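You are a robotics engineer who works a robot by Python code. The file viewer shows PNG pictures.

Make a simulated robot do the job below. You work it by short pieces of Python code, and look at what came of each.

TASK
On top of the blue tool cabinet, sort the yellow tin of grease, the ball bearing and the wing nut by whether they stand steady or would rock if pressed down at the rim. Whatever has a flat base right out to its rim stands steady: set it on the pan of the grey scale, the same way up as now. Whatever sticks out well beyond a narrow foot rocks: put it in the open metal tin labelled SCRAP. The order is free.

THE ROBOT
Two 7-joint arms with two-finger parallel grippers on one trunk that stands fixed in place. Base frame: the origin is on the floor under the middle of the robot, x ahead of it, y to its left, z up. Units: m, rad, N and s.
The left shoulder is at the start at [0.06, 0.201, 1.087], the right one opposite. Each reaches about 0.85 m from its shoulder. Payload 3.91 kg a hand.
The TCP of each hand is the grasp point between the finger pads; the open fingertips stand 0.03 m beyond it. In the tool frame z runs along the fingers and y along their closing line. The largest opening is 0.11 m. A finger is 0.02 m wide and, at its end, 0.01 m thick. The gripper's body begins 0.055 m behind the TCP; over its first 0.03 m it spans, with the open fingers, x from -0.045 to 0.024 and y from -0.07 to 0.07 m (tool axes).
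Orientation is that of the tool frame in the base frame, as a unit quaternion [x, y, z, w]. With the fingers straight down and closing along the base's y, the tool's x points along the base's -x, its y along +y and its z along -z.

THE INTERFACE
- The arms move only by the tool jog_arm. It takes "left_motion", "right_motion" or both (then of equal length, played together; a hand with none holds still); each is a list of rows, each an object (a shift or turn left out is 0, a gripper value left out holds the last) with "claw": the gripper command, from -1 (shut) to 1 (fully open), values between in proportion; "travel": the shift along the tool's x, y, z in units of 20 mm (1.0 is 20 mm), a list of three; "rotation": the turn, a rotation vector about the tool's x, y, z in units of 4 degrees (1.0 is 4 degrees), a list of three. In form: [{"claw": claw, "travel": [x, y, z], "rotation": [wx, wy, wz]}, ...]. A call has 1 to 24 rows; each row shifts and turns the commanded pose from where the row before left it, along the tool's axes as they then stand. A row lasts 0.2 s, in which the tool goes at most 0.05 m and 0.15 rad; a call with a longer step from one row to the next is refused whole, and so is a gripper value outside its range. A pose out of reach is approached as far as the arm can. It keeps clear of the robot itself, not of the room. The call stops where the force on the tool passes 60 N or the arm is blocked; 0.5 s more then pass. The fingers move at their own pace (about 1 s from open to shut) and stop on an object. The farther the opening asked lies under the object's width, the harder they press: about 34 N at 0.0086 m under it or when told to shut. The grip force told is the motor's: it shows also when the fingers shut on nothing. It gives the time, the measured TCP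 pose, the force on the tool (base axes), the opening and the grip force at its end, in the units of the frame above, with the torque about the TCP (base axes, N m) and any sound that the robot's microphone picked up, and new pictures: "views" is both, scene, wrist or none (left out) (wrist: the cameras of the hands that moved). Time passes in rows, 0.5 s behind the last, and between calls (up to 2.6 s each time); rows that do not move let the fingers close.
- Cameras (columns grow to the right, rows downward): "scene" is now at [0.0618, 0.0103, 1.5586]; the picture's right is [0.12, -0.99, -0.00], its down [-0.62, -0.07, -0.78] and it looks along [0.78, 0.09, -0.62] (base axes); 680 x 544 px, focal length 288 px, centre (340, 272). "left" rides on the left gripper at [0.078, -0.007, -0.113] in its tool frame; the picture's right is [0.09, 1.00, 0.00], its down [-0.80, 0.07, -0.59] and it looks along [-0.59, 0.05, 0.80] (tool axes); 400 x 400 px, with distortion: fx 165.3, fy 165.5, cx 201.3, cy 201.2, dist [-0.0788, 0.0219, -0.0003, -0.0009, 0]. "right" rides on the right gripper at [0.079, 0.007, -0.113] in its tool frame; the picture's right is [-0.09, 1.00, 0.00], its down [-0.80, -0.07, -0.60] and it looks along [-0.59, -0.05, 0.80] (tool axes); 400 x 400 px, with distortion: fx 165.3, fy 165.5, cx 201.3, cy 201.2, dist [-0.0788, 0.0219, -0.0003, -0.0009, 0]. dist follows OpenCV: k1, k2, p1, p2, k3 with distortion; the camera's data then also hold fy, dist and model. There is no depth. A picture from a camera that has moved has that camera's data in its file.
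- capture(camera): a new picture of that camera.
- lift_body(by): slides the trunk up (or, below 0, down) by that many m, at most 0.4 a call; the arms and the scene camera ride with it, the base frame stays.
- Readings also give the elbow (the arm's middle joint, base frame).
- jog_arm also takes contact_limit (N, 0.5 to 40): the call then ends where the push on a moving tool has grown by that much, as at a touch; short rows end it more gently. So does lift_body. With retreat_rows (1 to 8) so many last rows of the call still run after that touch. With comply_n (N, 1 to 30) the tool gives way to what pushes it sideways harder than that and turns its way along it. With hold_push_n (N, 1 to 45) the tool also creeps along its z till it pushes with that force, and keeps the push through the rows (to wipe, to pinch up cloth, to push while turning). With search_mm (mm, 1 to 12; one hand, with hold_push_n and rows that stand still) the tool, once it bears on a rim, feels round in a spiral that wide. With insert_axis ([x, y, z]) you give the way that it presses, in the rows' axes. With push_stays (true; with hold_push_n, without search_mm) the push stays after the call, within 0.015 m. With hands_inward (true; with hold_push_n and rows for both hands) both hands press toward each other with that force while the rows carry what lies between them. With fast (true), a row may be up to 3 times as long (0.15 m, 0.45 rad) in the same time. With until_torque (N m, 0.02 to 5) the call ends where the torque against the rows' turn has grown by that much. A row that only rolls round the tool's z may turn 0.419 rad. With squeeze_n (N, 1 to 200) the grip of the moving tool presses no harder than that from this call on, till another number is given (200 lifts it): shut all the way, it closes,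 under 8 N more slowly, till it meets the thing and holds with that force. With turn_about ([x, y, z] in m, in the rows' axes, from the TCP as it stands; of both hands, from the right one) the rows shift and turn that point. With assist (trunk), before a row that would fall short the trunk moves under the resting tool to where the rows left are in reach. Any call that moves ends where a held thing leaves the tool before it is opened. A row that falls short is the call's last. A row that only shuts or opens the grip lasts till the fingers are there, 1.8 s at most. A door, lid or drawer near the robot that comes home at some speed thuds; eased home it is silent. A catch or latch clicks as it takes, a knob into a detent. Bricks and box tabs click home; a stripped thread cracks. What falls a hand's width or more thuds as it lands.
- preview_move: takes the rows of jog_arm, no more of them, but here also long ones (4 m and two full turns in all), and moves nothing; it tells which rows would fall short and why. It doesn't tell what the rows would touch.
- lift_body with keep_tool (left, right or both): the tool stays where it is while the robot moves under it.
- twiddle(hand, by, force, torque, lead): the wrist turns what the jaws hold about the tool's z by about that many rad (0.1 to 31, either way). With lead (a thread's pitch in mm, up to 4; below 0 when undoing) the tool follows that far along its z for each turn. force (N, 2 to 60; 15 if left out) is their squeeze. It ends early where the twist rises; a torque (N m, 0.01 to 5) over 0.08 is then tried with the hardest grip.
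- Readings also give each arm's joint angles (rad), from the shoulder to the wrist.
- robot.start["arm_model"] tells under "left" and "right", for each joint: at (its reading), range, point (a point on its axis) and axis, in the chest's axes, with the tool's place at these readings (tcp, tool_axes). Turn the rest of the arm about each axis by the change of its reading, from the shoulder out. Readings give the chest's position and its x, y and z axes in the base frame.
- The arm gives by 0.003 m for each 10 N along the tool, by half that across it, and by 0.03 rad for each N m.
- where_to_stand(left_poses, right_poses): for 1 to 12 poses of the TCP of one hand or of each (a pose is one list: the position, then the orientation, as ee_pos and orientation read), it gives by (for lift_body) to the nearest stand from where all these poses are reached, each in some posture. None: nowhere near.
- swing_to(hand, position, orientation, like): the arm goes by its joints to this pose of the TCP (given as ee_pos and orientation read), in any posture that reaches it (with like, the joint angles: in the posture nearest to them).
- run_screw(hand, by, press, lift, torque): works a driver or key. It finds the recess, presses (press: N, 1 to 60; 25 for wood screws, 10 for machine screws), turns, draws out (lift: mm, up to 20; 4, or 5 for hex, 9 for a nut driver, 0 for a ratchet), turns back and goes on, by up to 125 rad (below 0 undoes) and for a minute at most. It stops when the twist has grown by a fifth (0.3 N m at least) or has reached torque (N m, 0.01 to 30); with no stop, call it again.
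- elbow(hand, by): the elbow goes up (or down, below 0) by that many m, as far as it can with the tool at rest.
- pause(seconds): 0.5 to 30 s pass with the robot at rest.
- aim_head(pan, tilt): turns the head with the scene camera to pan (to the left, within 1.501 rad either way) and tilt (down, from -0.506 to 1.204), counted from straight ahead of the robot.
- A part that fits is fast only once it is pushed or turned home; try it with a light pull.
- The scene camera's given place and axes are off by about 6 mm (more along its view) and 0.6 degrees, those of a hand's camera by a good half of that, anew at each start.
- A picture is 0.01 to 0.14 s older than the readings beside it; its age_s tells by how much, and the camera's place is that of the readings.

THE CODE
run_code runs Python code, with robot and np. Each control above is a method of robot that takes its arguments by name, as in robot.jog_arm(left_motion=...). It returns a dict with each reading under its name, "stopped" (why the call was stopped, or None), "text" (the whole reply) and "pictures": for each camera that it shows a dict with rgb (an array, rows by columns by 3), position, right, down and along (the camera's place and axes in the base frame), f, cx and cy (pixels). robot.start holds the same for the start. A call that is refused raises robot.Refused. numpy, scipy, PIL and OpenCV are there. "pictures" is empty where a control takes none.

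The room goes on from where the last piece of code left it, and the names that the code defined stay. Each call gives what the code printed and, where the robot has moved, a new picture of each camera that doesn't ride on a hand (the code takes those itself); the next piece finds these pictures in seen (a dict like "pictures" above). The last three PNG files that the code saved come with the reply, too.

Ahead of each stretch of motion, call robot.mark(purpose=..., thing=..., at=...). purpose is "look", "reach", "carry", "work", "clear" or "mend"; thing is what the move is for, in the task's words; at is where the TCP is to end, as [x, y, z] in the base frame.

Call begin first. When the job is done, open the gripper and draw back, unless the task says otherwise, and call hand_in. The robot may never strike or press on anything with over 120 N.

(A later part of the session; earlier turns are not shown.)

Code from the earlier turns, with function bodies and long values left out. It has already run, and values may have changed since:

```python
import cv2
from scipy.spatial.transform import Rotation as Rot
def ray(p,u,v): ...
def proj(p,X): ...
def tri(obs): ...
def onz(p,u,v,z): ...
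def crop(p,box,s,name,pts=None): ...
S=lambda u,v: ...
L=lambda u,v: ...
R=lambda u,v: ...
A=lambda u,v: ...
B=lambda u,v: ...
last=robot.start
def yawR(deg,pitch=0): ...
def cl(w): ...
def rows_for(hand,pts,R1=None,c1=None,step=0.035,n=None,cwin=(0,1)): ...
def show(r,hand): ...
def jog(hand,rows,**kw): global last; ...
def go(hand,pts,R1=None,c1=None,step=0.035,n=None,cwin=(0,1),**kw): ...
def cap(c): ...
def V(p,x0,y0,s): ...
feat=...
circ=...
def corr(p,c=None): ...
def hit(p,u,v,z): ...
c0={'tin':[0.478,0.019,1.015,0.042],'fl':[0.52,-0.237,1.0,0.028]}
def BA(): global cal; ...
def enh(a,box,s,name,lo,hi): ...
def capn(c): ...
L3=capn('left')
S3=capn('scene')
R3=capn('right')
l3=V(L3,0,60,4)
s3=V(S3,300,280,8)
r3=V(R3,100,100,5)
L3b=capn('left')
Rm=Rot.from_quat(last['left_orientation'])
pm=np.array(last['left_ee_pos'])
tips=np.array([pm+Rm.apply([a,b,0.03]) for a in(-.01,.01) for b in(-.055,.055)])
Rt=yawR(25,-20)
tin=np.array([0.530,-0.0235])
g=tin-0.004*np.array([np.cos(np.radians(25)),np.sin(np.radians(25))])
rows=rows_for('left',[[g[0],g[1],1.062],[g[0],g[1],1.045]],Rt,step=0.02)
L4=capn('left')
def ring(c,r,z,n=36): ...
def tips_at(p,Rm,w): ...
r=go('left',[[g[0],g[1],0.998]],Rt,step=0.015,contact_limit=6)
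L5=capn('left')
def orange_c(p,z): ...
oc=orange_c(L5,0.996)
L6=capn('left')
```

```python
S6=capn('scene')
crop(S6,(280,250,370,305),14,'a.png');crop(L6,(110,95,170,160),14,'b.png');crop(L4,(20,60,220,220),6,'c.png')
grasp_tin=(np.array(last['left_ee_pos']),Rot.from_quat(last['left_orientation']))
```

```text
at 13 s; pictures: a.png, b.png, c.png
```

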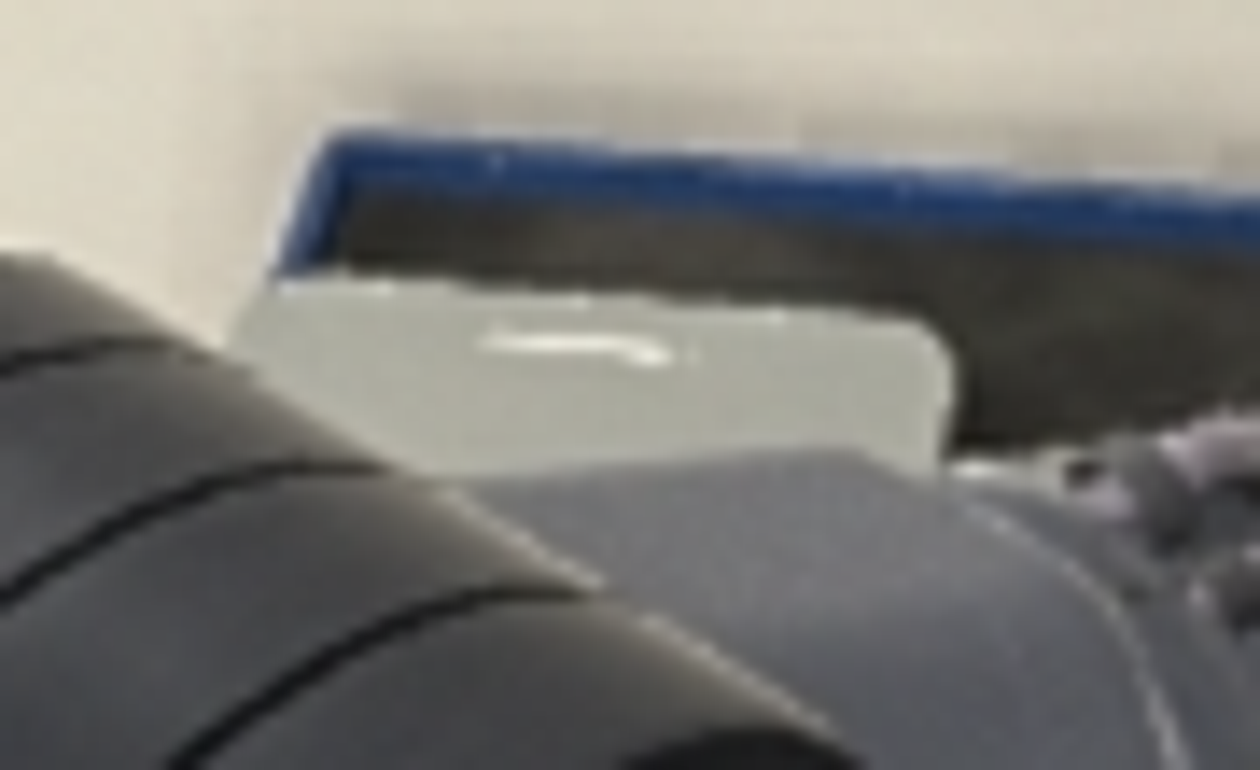

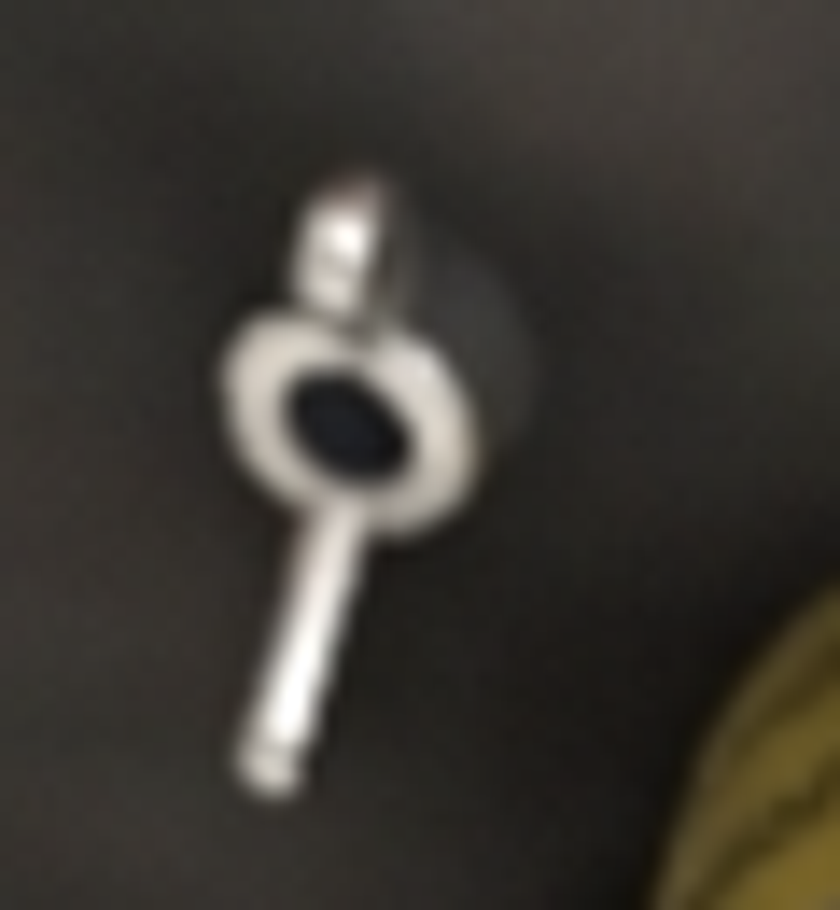

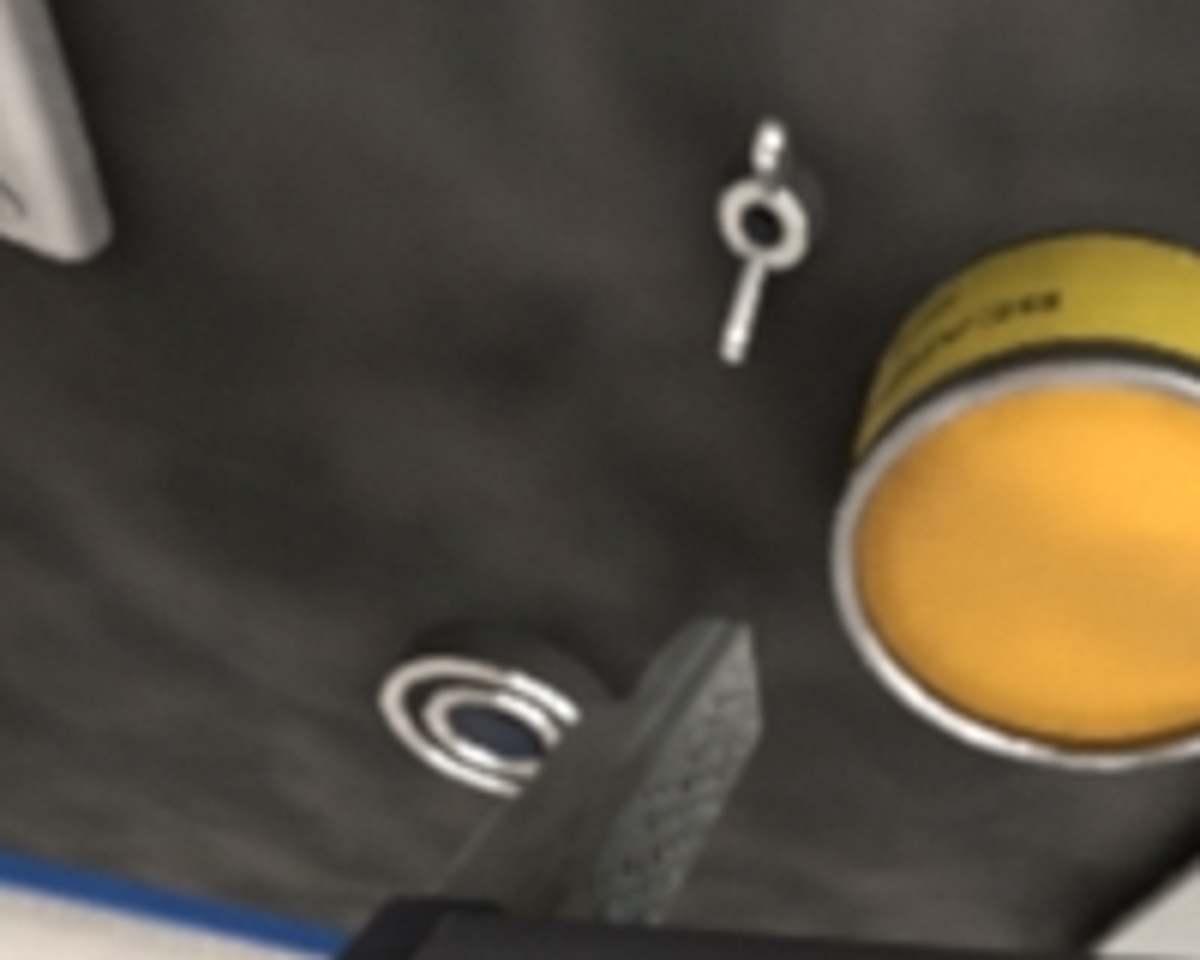

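```python
s6=V(corr(S6),280,250,14)
for q in [(480,342),(540,342),(600,343),(670,358),(330,280),(880,320),(952,380),(228,345)]: print(q,onz(*s6(*q),0.977))
l4=V(L4,20,60,6);l6=V(L6,0,60,4);l6n=V(L6,110,95,14)
circ['bear']=[A(684,205),A(875,220),A(770,143),A(790,285),l4(380,700),l4(450,657),l4(578,714),l4(510,795),l4(425,765),l6(275,570),l6(320,545),l6(440,600),l6(360,626),l6(390,560)]
c0['bear']=[0.665,-0.118,0.973,0.026]
feat['nut']+=[l4(763,224),l6n(347,425)]
feat['wingF']=[l4(733,352),l6n(270,772),l3(488,402),A(695,568)]
feat['wingN']=[l4(770,135),l6n(345,225),l3(443,317)]
BA()
def ws(hand,p,y,pt): return robot.where_to_stand(**{hand+'_poses':[list(p)+yawR(y,pt).as_quat().tolist()]})['text']
for pt in (-20,-25,-30,-35):
    print(pt,'R pick',ws('right',[0.655,-0.118,0.99],10,pt),'R place',[ws('right',[0.645,0.11,1.03],y,pt) for y in (20,35,50)],'L pick',[ws('left',[0.655,-0.113,1.02],y,pt) for y in (-10,-30)],'L place',ws('left',[0.645,0.11,1.03],20,pt))
enh(L3['rgb'].astype(float),(210,175,330,235),12,'a.png',150,230)
```

```text
(480, 342) [0.7671 0.1724 0.977 ]
(540, 342) [0.7688 0.1587 0.977 ]
(600, 343) [0.7701 0.145  0.977 ]
(670, 358) [0.7666 0.1282 0.977 ]
(330, 280) [0.7856 0.2116 0.977 ]
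(880, 320) [0.7863 0.0821 0.977 ]
(952, 380) [0.7666 0.0634 0.977 ]
(228, 345) [0.759  0.2295 0.977 ]
rms 0.798251914035421 {'scene': array([ 0.003 ,  0.0007, -0.0004,  0.0004,  0.0048,  0.0002]), 'left': array([ 0.0009,  0.0035, -0.0009, -0.0016,  0.0001,  0.0049]), 'right': array([-0.0005,  0.0001, -0.0015,  0.0004, -0.003 ,  0.0032])}
button [0.5994 0.092  0.978 ] [0.0031 0.0015 0.003 ]
nut [ 0.5125 -0.0903  0.971 ] [0.0013 0.0012 0.0022]
hNL [ 0.4927 -0.1949  0.9738] [0.0013 0.0018 0.0021]
hFL [ 0.5624 -0.1945  0.975 ] [0.0017 0.0019 0.0022]
hNR [ 0.4937 -0.2866  0.9728] [0.0016 0.0022 0.0021]
cFL [0.4066 0.226  0.9736] [0.0019 0.0021 0.0024]
cFR [ 0.4069 -0.4438  0.9707] [0.0055 0.008  0.011 ]
dispNR [0.5886 0.1173 0.9745] [0.0041 0.0019 0.0047]
wingF [ 0.5283 -0.0886  0.9811] [0.0015 0.0012 0.0023]
wingN [ 0.4952 -0.0914  0.9813] [0.0014 0.0013 0.0025]
tin [0.4915 0.0134 0.9968 0.0446] [0.0019 0.0011 0.0028 0.0005]
fl [ 0.527  -0.2389  0.9958  0.026 ] [0.0019 0.0023 0.0025 0.0005]
tin2 [ 0.5304 -0.0233  1.0016  0.0446] [0.0032 0.0012 0.0031 0.0008]
bear [ 0.6657 -0.1197  0.9729  0.0276] [0.003  0.0014 0.002  0.0005]
-20 R pick by: 0.0 R place ['by: None', 'by: None', 'by: None'] L pick ['by: None', 'by: 0.0'] L place by: 0.0
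-25 R pick by: 0.0 R place ['by: None', 'by: None', 'by: None'] L pick ['by: 0.0', 'by: 0.0'] L place by: 0.0
-30 R pick by: 0.0 R place ['by: None', 'by: -0.1', 'by: -0.1'] L pick ['by: 0.0', 'by: 0.0'] L place by: 0.0
-35 R pick by: 0.0 R place ['by: None', 'by: -0.1', 'by: -0.1'] L pick ['by: 0.0', 'by: 0.0'] L place by: 0.0
at 13 s; pictures: scene, a.png
```

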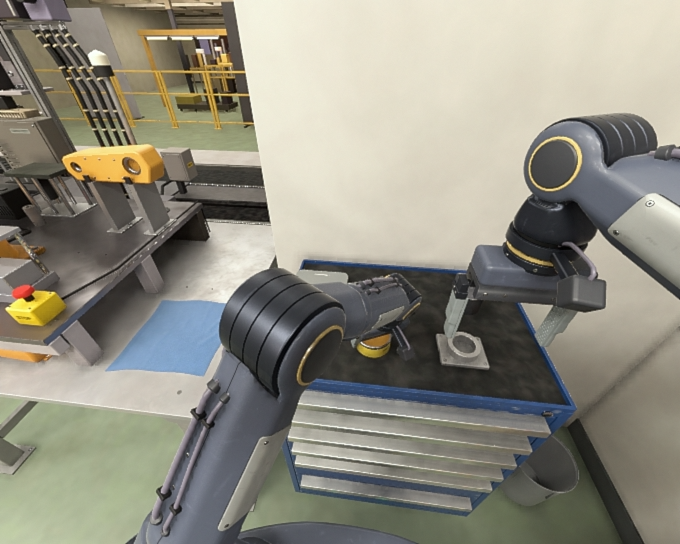

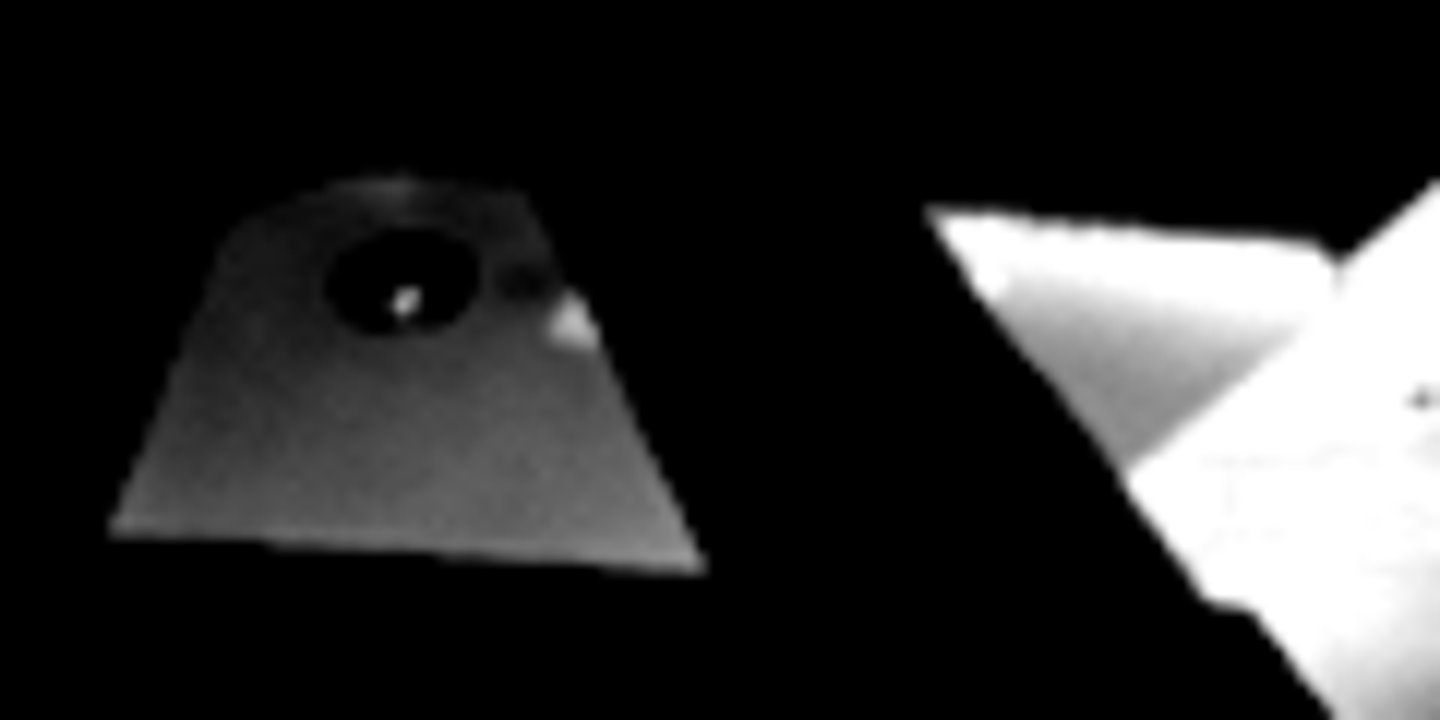

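```python
Rp=Rot.from_euler('z',-25,degrees=True)*grasp_tin[1]
p=grasp_tin[0]
rows=rows_for('left',[[p[0],p[1],1.09],[0.717,0.163,1.095],[0.717,0.163,1.033]],Rp,step=0.03)
pv=robot.preview_move(left_motion=rows)['text'];print(pv,len(rows))
if 'every row' in pv:
    robot.mark(purpose='carry',thing='yellow tin of grease',at=[0.717,0.163,1.017])
    jog('left',rows)
    L7=capn('left');S7=capn('scene')
    crop(L7,(0,40,400,240),4,'a.png');crop(S7,(260,220,400,340),8,'b.png')
```

```text
every row is in reach 15
stopped None t 16.4 {'ee_pos': [0.7161, 0.166, 1.0348], 'orientation': [-0.002, 0.985, 0.001, 0.173], 'force': [0.0, -0.5, -2.9], 'opening': 0.0856, 'grasp_force': 19.6, 'elbow': [0.34, 0.204, 1.2786]}
at 16 s; pictures: scene, a.png, b.png
```

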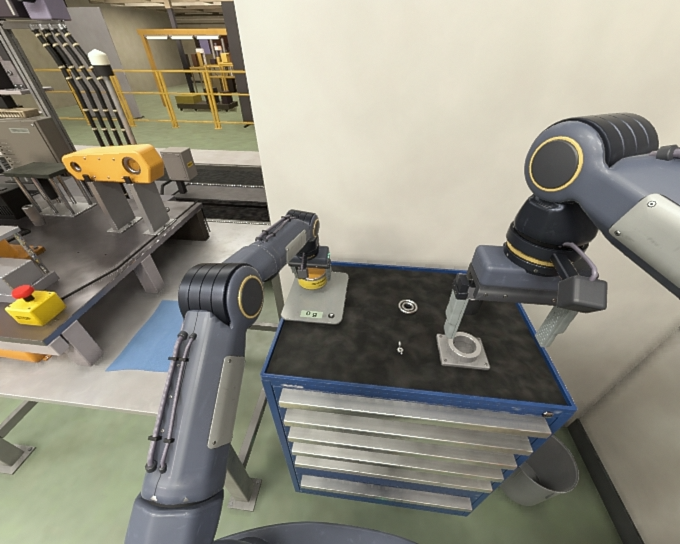

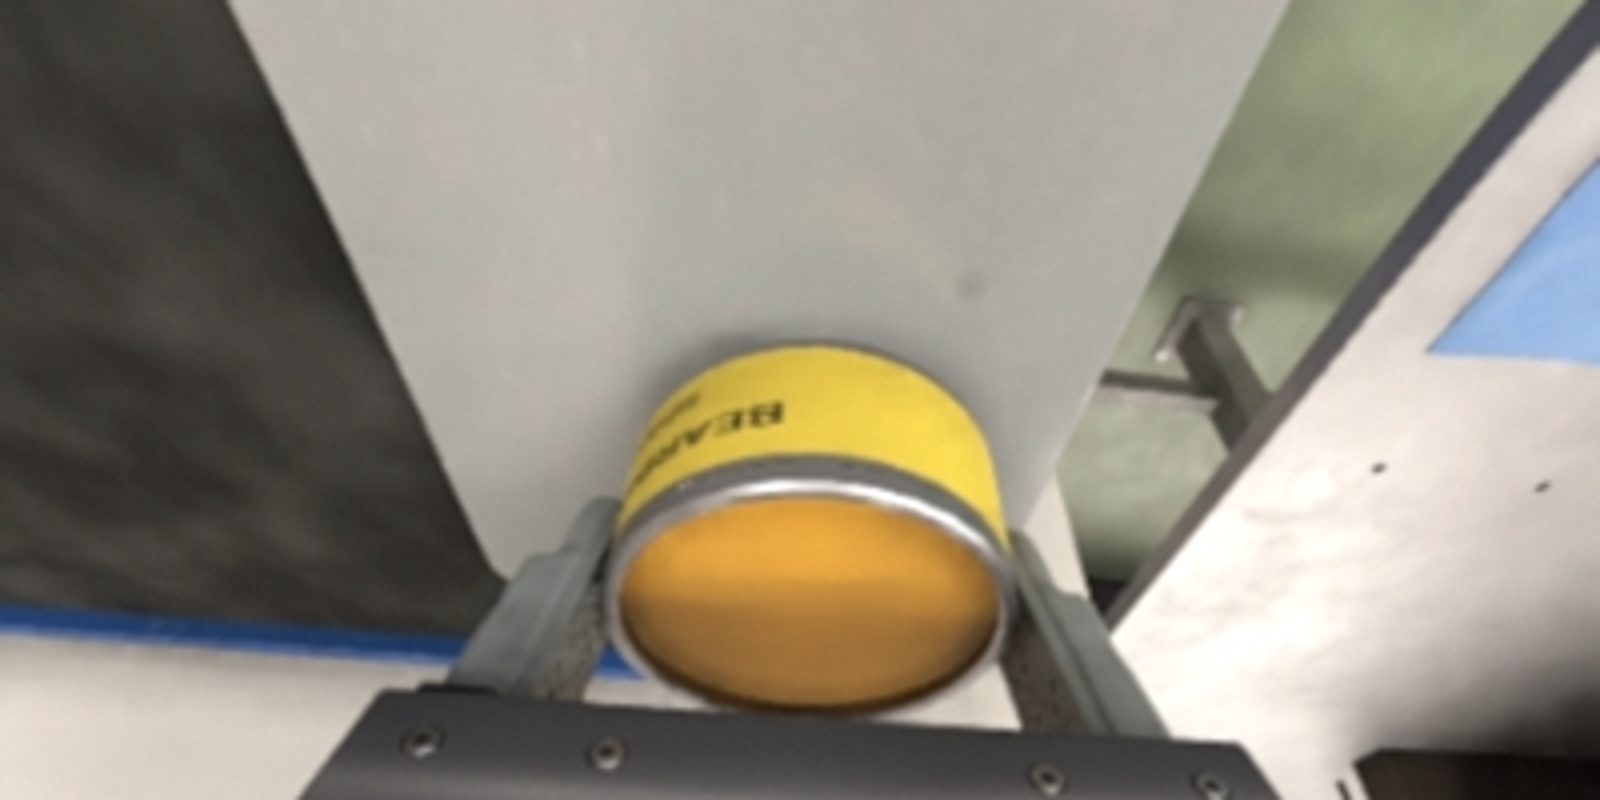

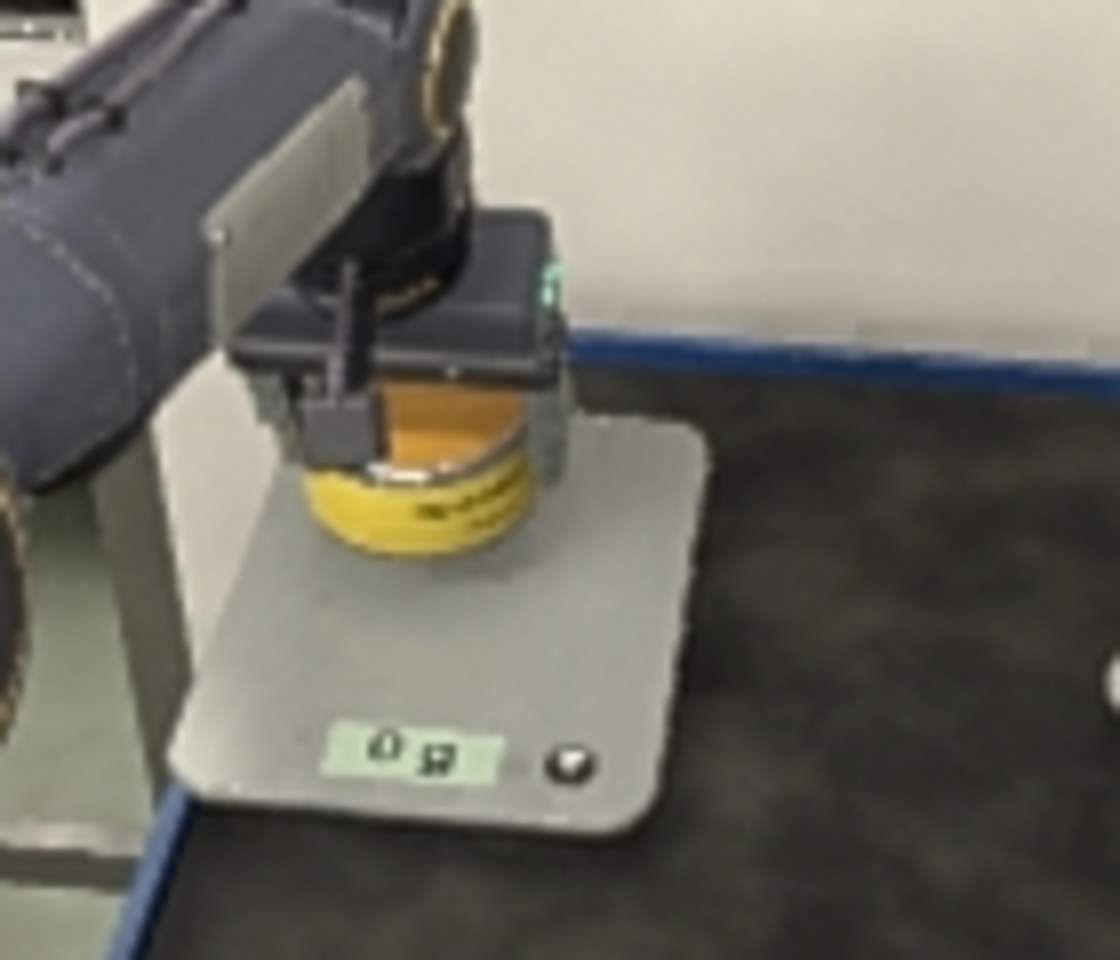

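```python
robot.mark(purpose='carry',thing='yellow tin of grease',at=[0.716,0.166,1.015])
r=go('left',[[0.716,0.166,1.008]],None,n=7,contact_limit=2.5)
print(r['text'])
S8=capn('scene');crop(S8,(260,220,400,340),8,'b.png')
```

```text
stopped stopped in row 6 (left hand): the force on the tool changed by as much as was asked; the commanded pose now lies on the row's line, as far along as the tool got t 18.1 {'ee_pos': [0.7182, 0.164, 1.0156], 'orientation': [-0.002, 0.985, 0.001, 0.173], 'force': [0.3, 0.2, -3.0], 'opening': 0.0856, 'grasp_force': 19.0, 'elbow': [0.3421, 0.2057, 1.271]}
time: 18.1
left_ee_pos: [0.7182, 0.164, 1.0156]
left_orientation: [-0.002, 0.985, 0.001, 0.173]
left_force: [0.3, 0.2, -3.0]
left_ft_torque: [0.0, 0.03, -0.03]
left_opening: 0.0856
left_grasp_force: 19.0
left_joint angles: [-0.213, 1.021, -0.216, 0.801, -0.223, 1.019, 0.159]
left_elbow: [0.3421, 0.2057, 1.271]
right_ee_pos: [0.3356, -0.1733, 1.2782]
right_orientation: [0.0, 1.0, -0.001, -0.001]
right_force: [0.2, -0.5, 0.1]
right_ft_torque: [0.02, -0.01, 0.02]
right_opening: 0.1098
right_grasp_force: 0.0
right_joint angles: [-0.513, 0.017, 0.024, 1.471, -0.311, 1.827, 0.483]
right_elbow: [0.0653, -0.315, 1.4057]
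left joints allow a turn about the tool's z of: [3.316, -3.142]
trunk travel left (down, up): [-0.531, 0.059]
chest position: [0.0019, -0.0001, 1.0869]
chest axes: [[1.0, 0.0, -0.0023], [0.0, 1.0, 0.0002], [0.0023, -0.0002, 1.0]]
head pan, tilt: [0.119, 0.668]
stopped in row 6 (left hand): the force on the tool changed by as much as was asked; the commanded pose now lies on the row's line, as far along as the tool got
at 18 s; pictures: scene, b.png
```

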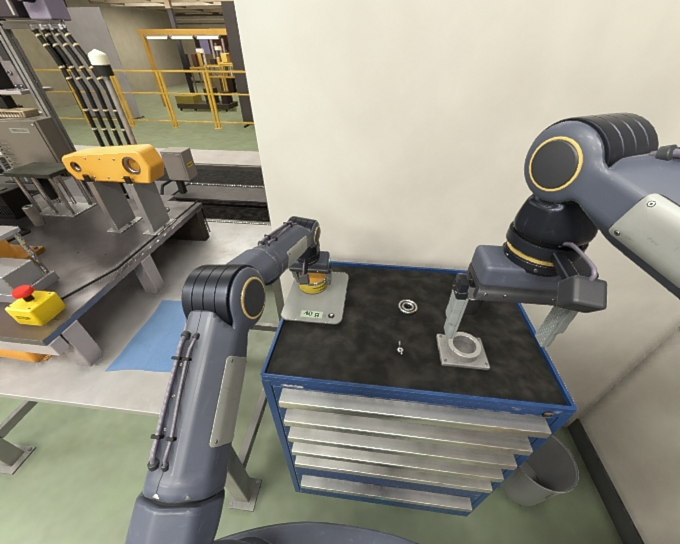

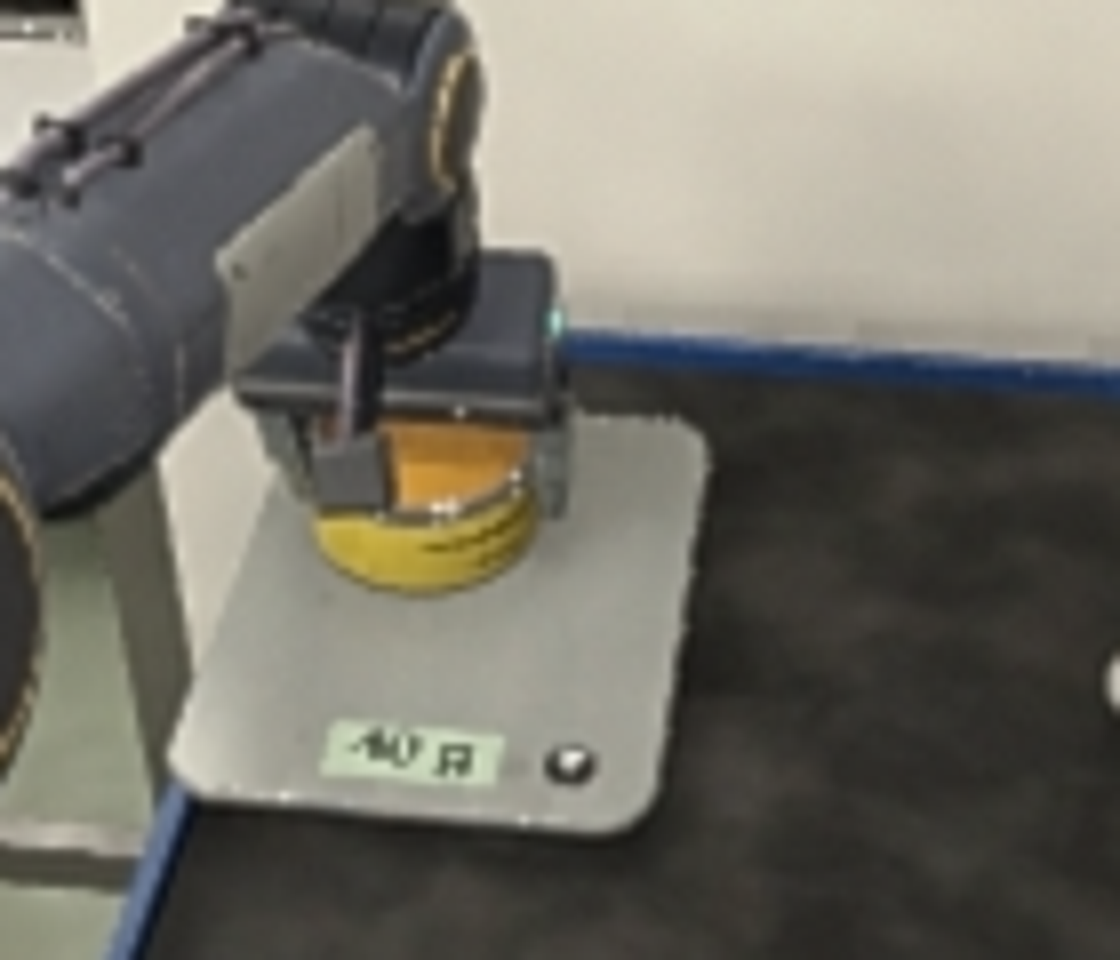

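```python
robot.mark(purpose='clear',thing='yellow tin of grease',at=[0.698,0.164,1.068])
jog('left',[{'claw':1}])
assert last['left_opening']>0.105
go('left',[[0.698,0.164,1.068]],None,step=0.025)
bear=np.array([0.6657,-0.1197]);Rb=yawR(-30,-23)
def dirv(d): return np.array([np.cos(np.radians(d)),np.sin(np.radians(d))])
g=bear-0.008*dirv(-30)
rows=rows_for('left',[[0.675,0.10,1.08],[g[0]-0.008,g[1]+0.01,1.07],[g[0],g[1],1.025]],Rb,c1=cl(0.085),cwin=(0.4,1))
pv=robot.preview_move(left_motion=rows)['text'];print(pv)
if 'every row' in pv:
    robot.mark(purpose='reach',thing='ball bearing',at=[g[0],g[1],0.992])
    jog('left',rows)
L9=capn('left');S9=capn('scene')
crop(corr(L9),(100,100,300,220),8,'a.png',np.r_[ring(bear,0.027,0.973),tips_at([g[0],g[1],0.992],Rb,0.085)]);crop(S9,(260,220,480,380),6,'b.png');crop(L9,(0,0,400,260),4,'c.png')
```

```text
stopped None t 18.9 {'ee_pos': [0.7185, 0.1636, 1.016], 'orientation': [-0.002, 0.985, 0.001, 0.173], 'force': [-0.5, 0.8, 0.3], 'opening': 0.1096, 'grasp_force': 0.1, 'elbow': [0.3427, 0.2031, 1.2746]}
  > left_mean force: [0.22, 0.05, -1.06]
  > right_mean force: [0.16, -0.1, -0.06]
stopped None t 20.1 {'ee_pos': [0.6966, 0.1658, 1.0699], 'orientation': [-0.002, 0.985, 0.002, 0.173], 'force': [-0.7, 0.2, 0.5], 'opening': 0.1096, 'grasp_force': 0.1, 'elbow': [0.3187, 0.2075, 1.3066]}
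every row is in reach
stopped None t 23.1 {'ee_pos': [0.6577, -0.1172, 1.0244], 'orientation': [0.255, 0.946, -0.05, 0.195], 'force': [-0.5, -1.0, -1.3], 'opening': 0.0858, 'grasp_force': 0.1, 'elbow': [0.3263, 0.0901, 1.2605]}
at 23 s; pictures: scene, a.png, b.png, c.png
```

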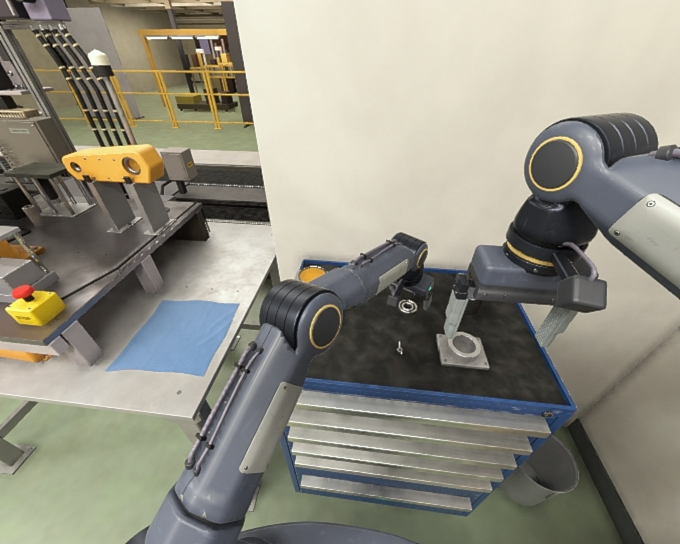

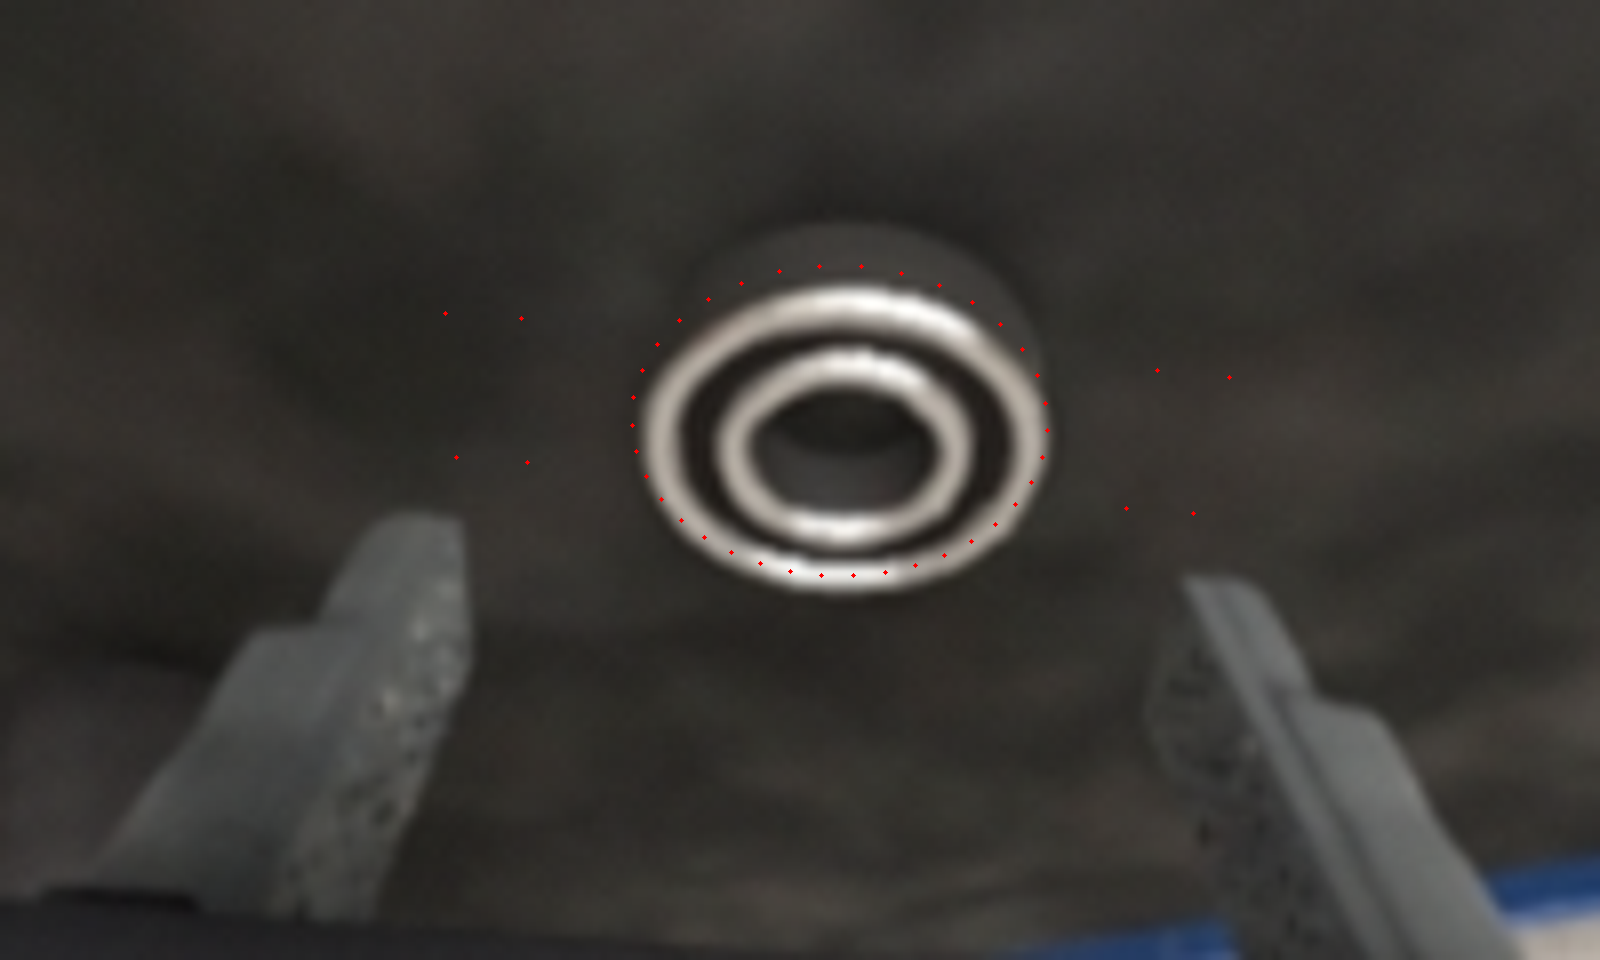

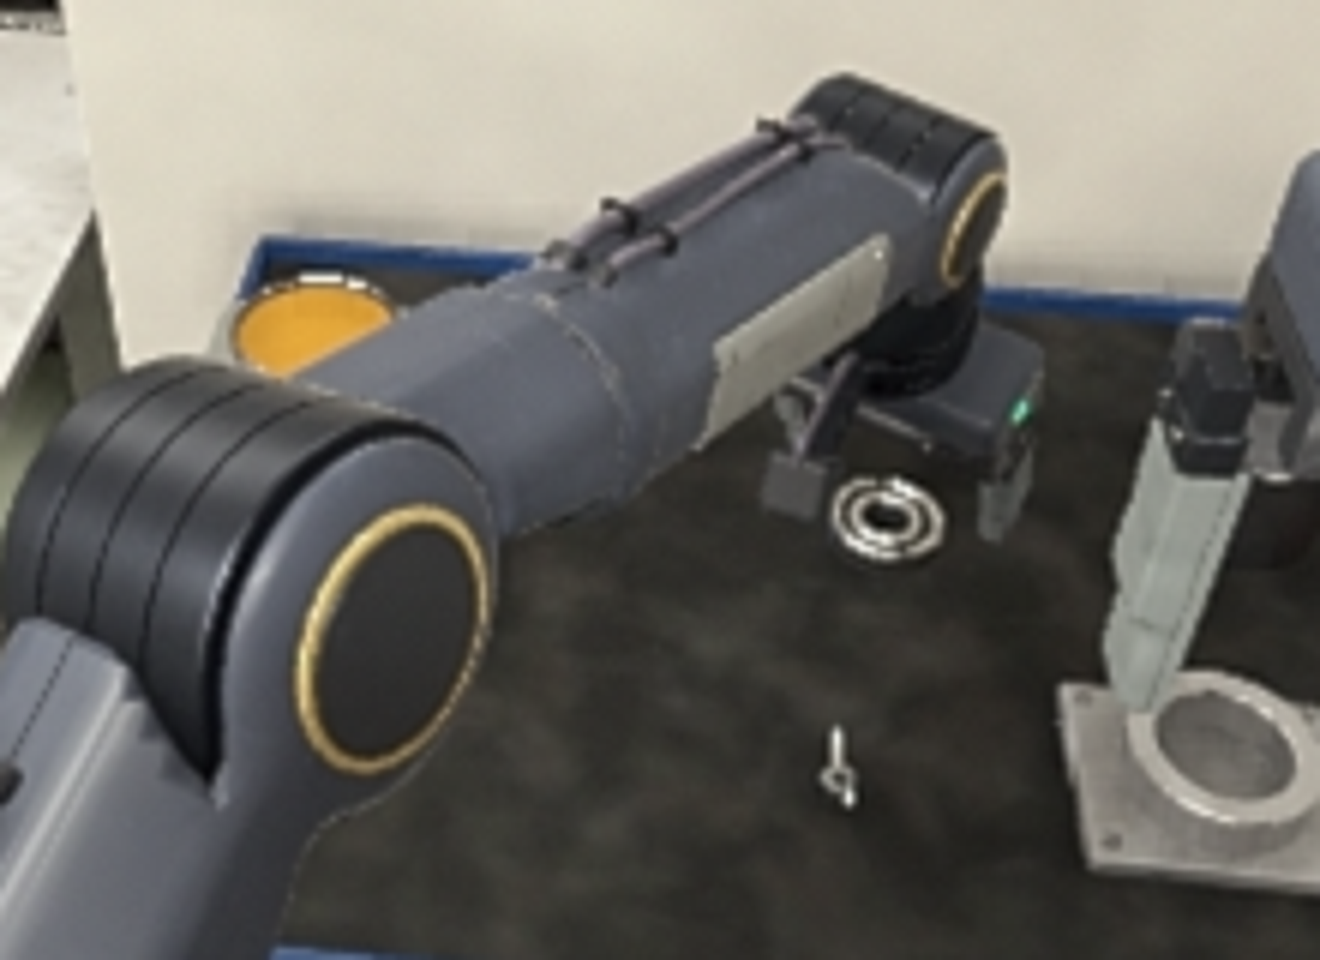

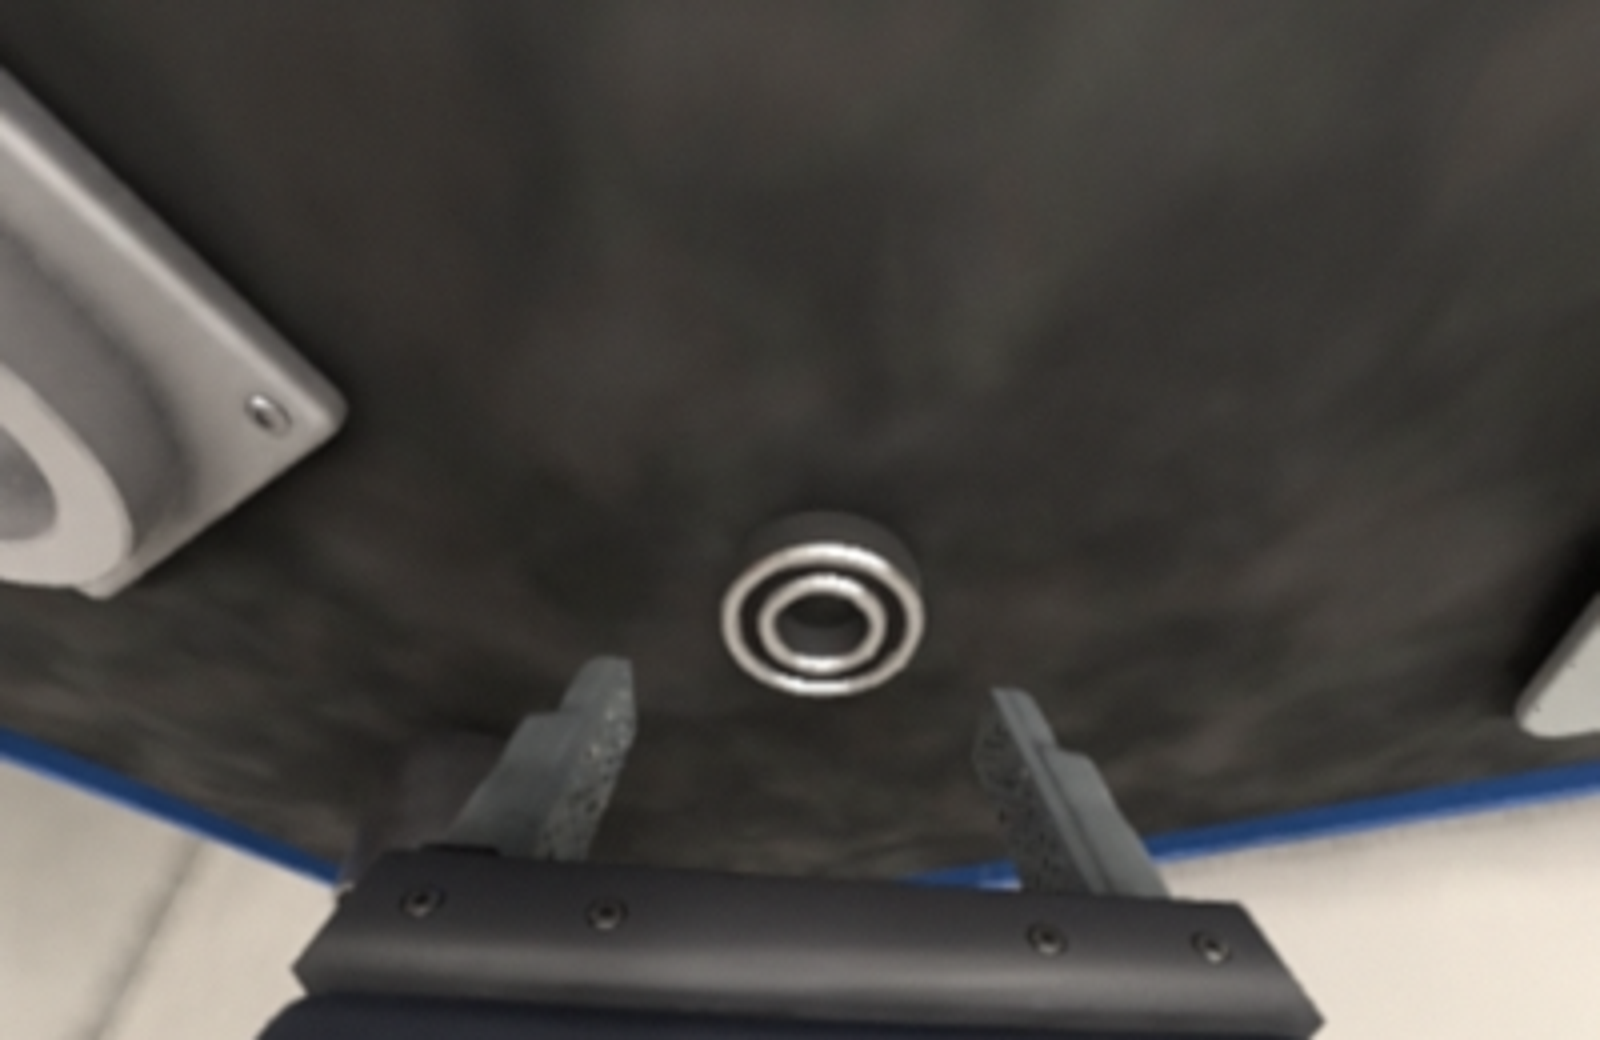

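```python
l9=V(L9,100,100,8);l9c=V(L9,0,0,4)
circ['bear']+=[l9(642,435),l9(1049,440),l9(848,286),l9(842,593),l9(700,330),l9(990,333),l9(700,545),l9(985,548)]
feat['hFL'].append(l9c(267,414))
BA()
for z in (0.955,0.958,0.961,0.964): print(z,onz(corr(L9),*l9(850,222)[1:],z))
for z in (0.973,0.975,0.977): print(z,onz(corr(L9),*l9(848,286)[1:],z),onz(corr(L9),*l9(842,593)[1:],z),np.linalg.norm(onz(corr(L9),*l9(642,435)[1:],z)-onz(corr(L9),*l9(1049,440)[1:],z)))
```

```text
rms 0.8427569001284964 {'scene': array([ 0.0023,  0.0009, -0.0032,  0.0011,  0.0067, -0.0021]), 'left': array([-0.0001,  0.0031, -0.002 , -0.0022,  0.0002,  0.0025]), 'right': array([-0.0015,  0.0003, -0.0038, -0.0001, -0.0056,  0.0023])}
button [0.5995 0.0912 0.9777] [0.003  0.0014 0.0029]
nut [ 0.5125 -0.0919  0.9709] [0.0011 0.0009 0.0021]
hNL [ 0.4928 -0.1971  0.9737] [0.0011 0.0015 0.0021]
hFL [ 0.566  -0.1992  0.9721] [0.0007 0.0011 0.002 ]
hNR [ 0.4943 -0.2895  0.9725] [0.0012 0.0019 0.0022]
cFL [0.4055 0.2248 0.9737] [0.0013 0.0018 0.0023]
cFR [ 0.4057 -0.4461  0.973 ] [0.0054 0.0077 0.0107]
dispNR [0.5876 0.1161 0.9755] [0.0039 0.0018 0.0047]
wingF [ 0.5282 -0.0901  0.9813] [0.0014 0.0009 0.0022]
wingN [ 0.495  -0.0929  0.9816] [0.0012 0.001  0.0024]
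tin [0.491  0.0122 0.9972 0.0447] [0.0016 0.0009 0.0028 0.0006]
fl [ 0.5277 -0.2415  0.9955  0.0262] [0.0016 0.0021 0.0025 0.0005]
tin2 [ 0.5307 -0.0246  1.0011  0.0449] [0.0033 0.001  0.0031 0.0008]
bear [ 0.6688 -0.1217  0.9716  0.0275] [0.0015 0.0007 0.0018 0.0003]
0.955 [ 0.6468 -0.1111  0.955 ]
0.958 [ 0.6449 -0.1102  0.958 ]
0.961 [ 0.6429 -0.1093  0.961 ]
0.964 [ 0.641  -0.1084  0.964 ]
0.973 [ 0.6429 -0.1093  0.973 ] [ 0.6929 -0.1329  0.973 ] 0.053290243009391496
0.975 [ 0.6415 -0.1087  0.975 ] [ 0.6908 -0.1318  0.975 ] 0.052528944402110346
0.977 [ 0.6401 -0.108   0.977 ] [ 0.6886 -0.1308  0.977 ] 0.05163496877117287
at 23 s; pictures: none, as the robot has not moved
```

```python
bear=np.array([0.6672,-0.1207]);g=bear-0.008*dirv(-30)
robot.mark(purpose='reach',thing='ball bearing',at=[g[0],g[1],0.993])
r=go('left',[[g[0],g[1],0.993]],Rb,n=5,contact_limit=4)
L10=capn('left')
def bright_c(p,X,rad):
    u,v=proj(corr(p),X)[0];a=p['rgb'].astype(float);yy,xx=np.mgrid[:400,:400]
    m=(a.min(2)>150)&(np.hypot(xx-u,yy-v)<rad)
    return (onz(corr(p),xx[m].mean(),yy[m].mean(),X[2]),m.sum()) if m.sum() else (np.zeros(3),0)
c,n=bright_c(L10,np.r_[bear,0.974],42);print(c,n)
if last['left_ee_pos'][2]<0.998 and np.linalg.norm(c[:2]-bear)<0.008 and n>500:
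    jog('left',[{'claw':-1}],squeeze_n=20)
grasp_b=(np.array(last['left_ee_pos']),Rot.from_quat(last['left_orientation']))
L11=capn('left');crop(L11,(100,100,300,220),8,'a.png')
```

```text
stopped None t 24.9 {'ee_pos': [0.6605, -0.1167, 0.9915], 'orientation': [0.254, 0.946, -0.053, 0.193], 'force': [-0.3, -0.3, 0.3], 'opening': 0.0858, 'grasp_force': 0.0, 'elbow': [0.3332, 0.0918, 1.251]}
[ 0.6562 -0.1165  0.974 ] 330
at 25 s; pictures: scene, a.png
```

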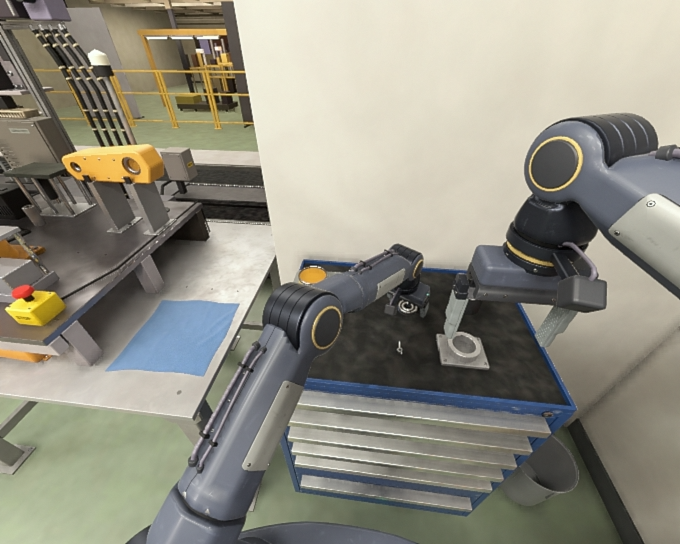

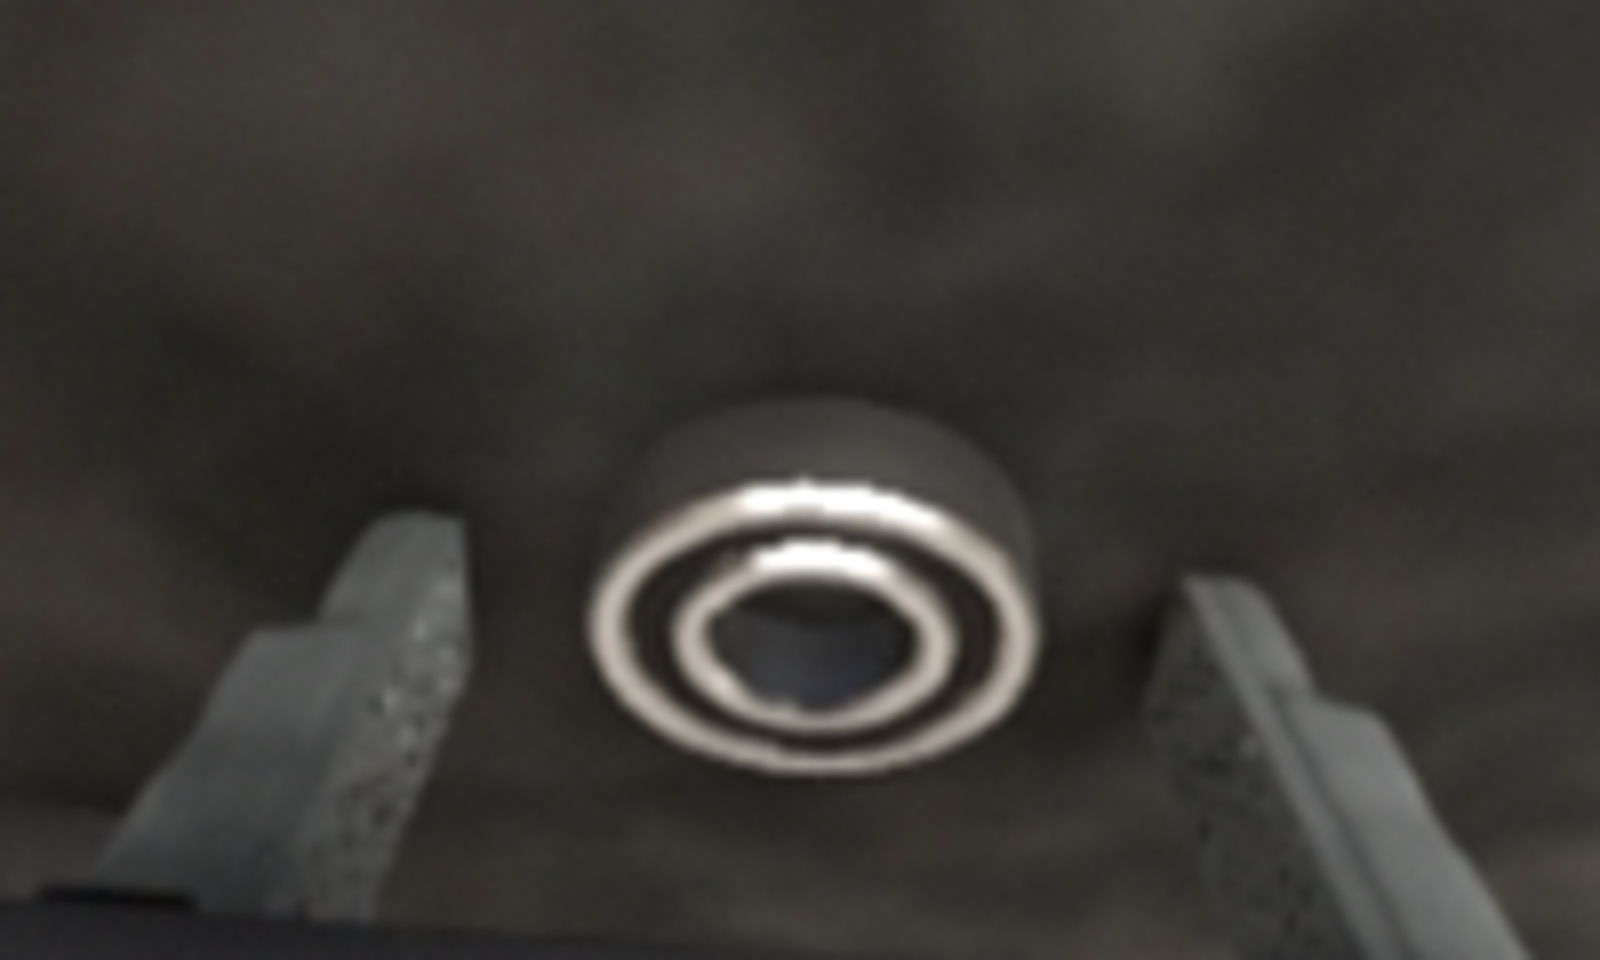

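```python
jog('left',[{'claw':-1}],squeeze_n=20)
assert 0.046<last['left_opening']<0.057
grasp_b=(np.array(last['left_ee_pos']),Rot.from_quat(last['left_orientation']))
L11=capn('left');crop(L11,(100,100,300,220),6,'c.png')
Rp=Rot.from_euler('z',42,degrees=True)*grasp_b[1]
t=np.array([0.655,0.116])-0.008*dirv(12);p=grasp_b[0]
rows=rows_for('left',[[p[0]-0.008,p[1]+0.005,1.06],[t[0]-0.005,t[1]-0.005,1.08],[t[0],t[1],1.026]],Rp,step=0.03)
pv=robot.preview_move(left_motion=rows)['text'];print(pv,len(rows))
if 'every row' in pv:
    robot.mark(purpose='carry',thing='ball bearing',at=[t[0],t[1],1.010])
    jog('left',rows)
    L12=capn('left');S12=capn('scene')
    crop(L12,(0,0,400,240),4,'a.png');crop(S12,(260,220,400,340),8,'b.png')
```

```text
stopped None t 26.6 {'ee_pos': [0.6604, -0.1168, 0.9912], 'orientation': [0.255, 0.947, -0.053, 0.19], 'force': [0.3, 0.9, -0.1], 'opening': 0.0515, 'grasp_force': 20.0, 'elbow': [0.3329, 0.0882, 1.2501]}
  > left_mean force: [0.13, -0.24, 0.01]
  > right_mean force: [0.13, -0.03, 0.03]
every row is in reach 13
stopped None t 29.7 {'ee_pos': [0.6465, 0.1141, 1.0279], 'orientation': [-0.102, 0.975, 0.017, 0.197], 'force': [-0.7, -0.1, -1.2], 'opening': 0.0515, 'grasp_force': 19.9, 'elbow': [0.2861, 0.1675, 1.3349]}
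at 30 s; pictures: scene, c.png, a.png, b.png
```

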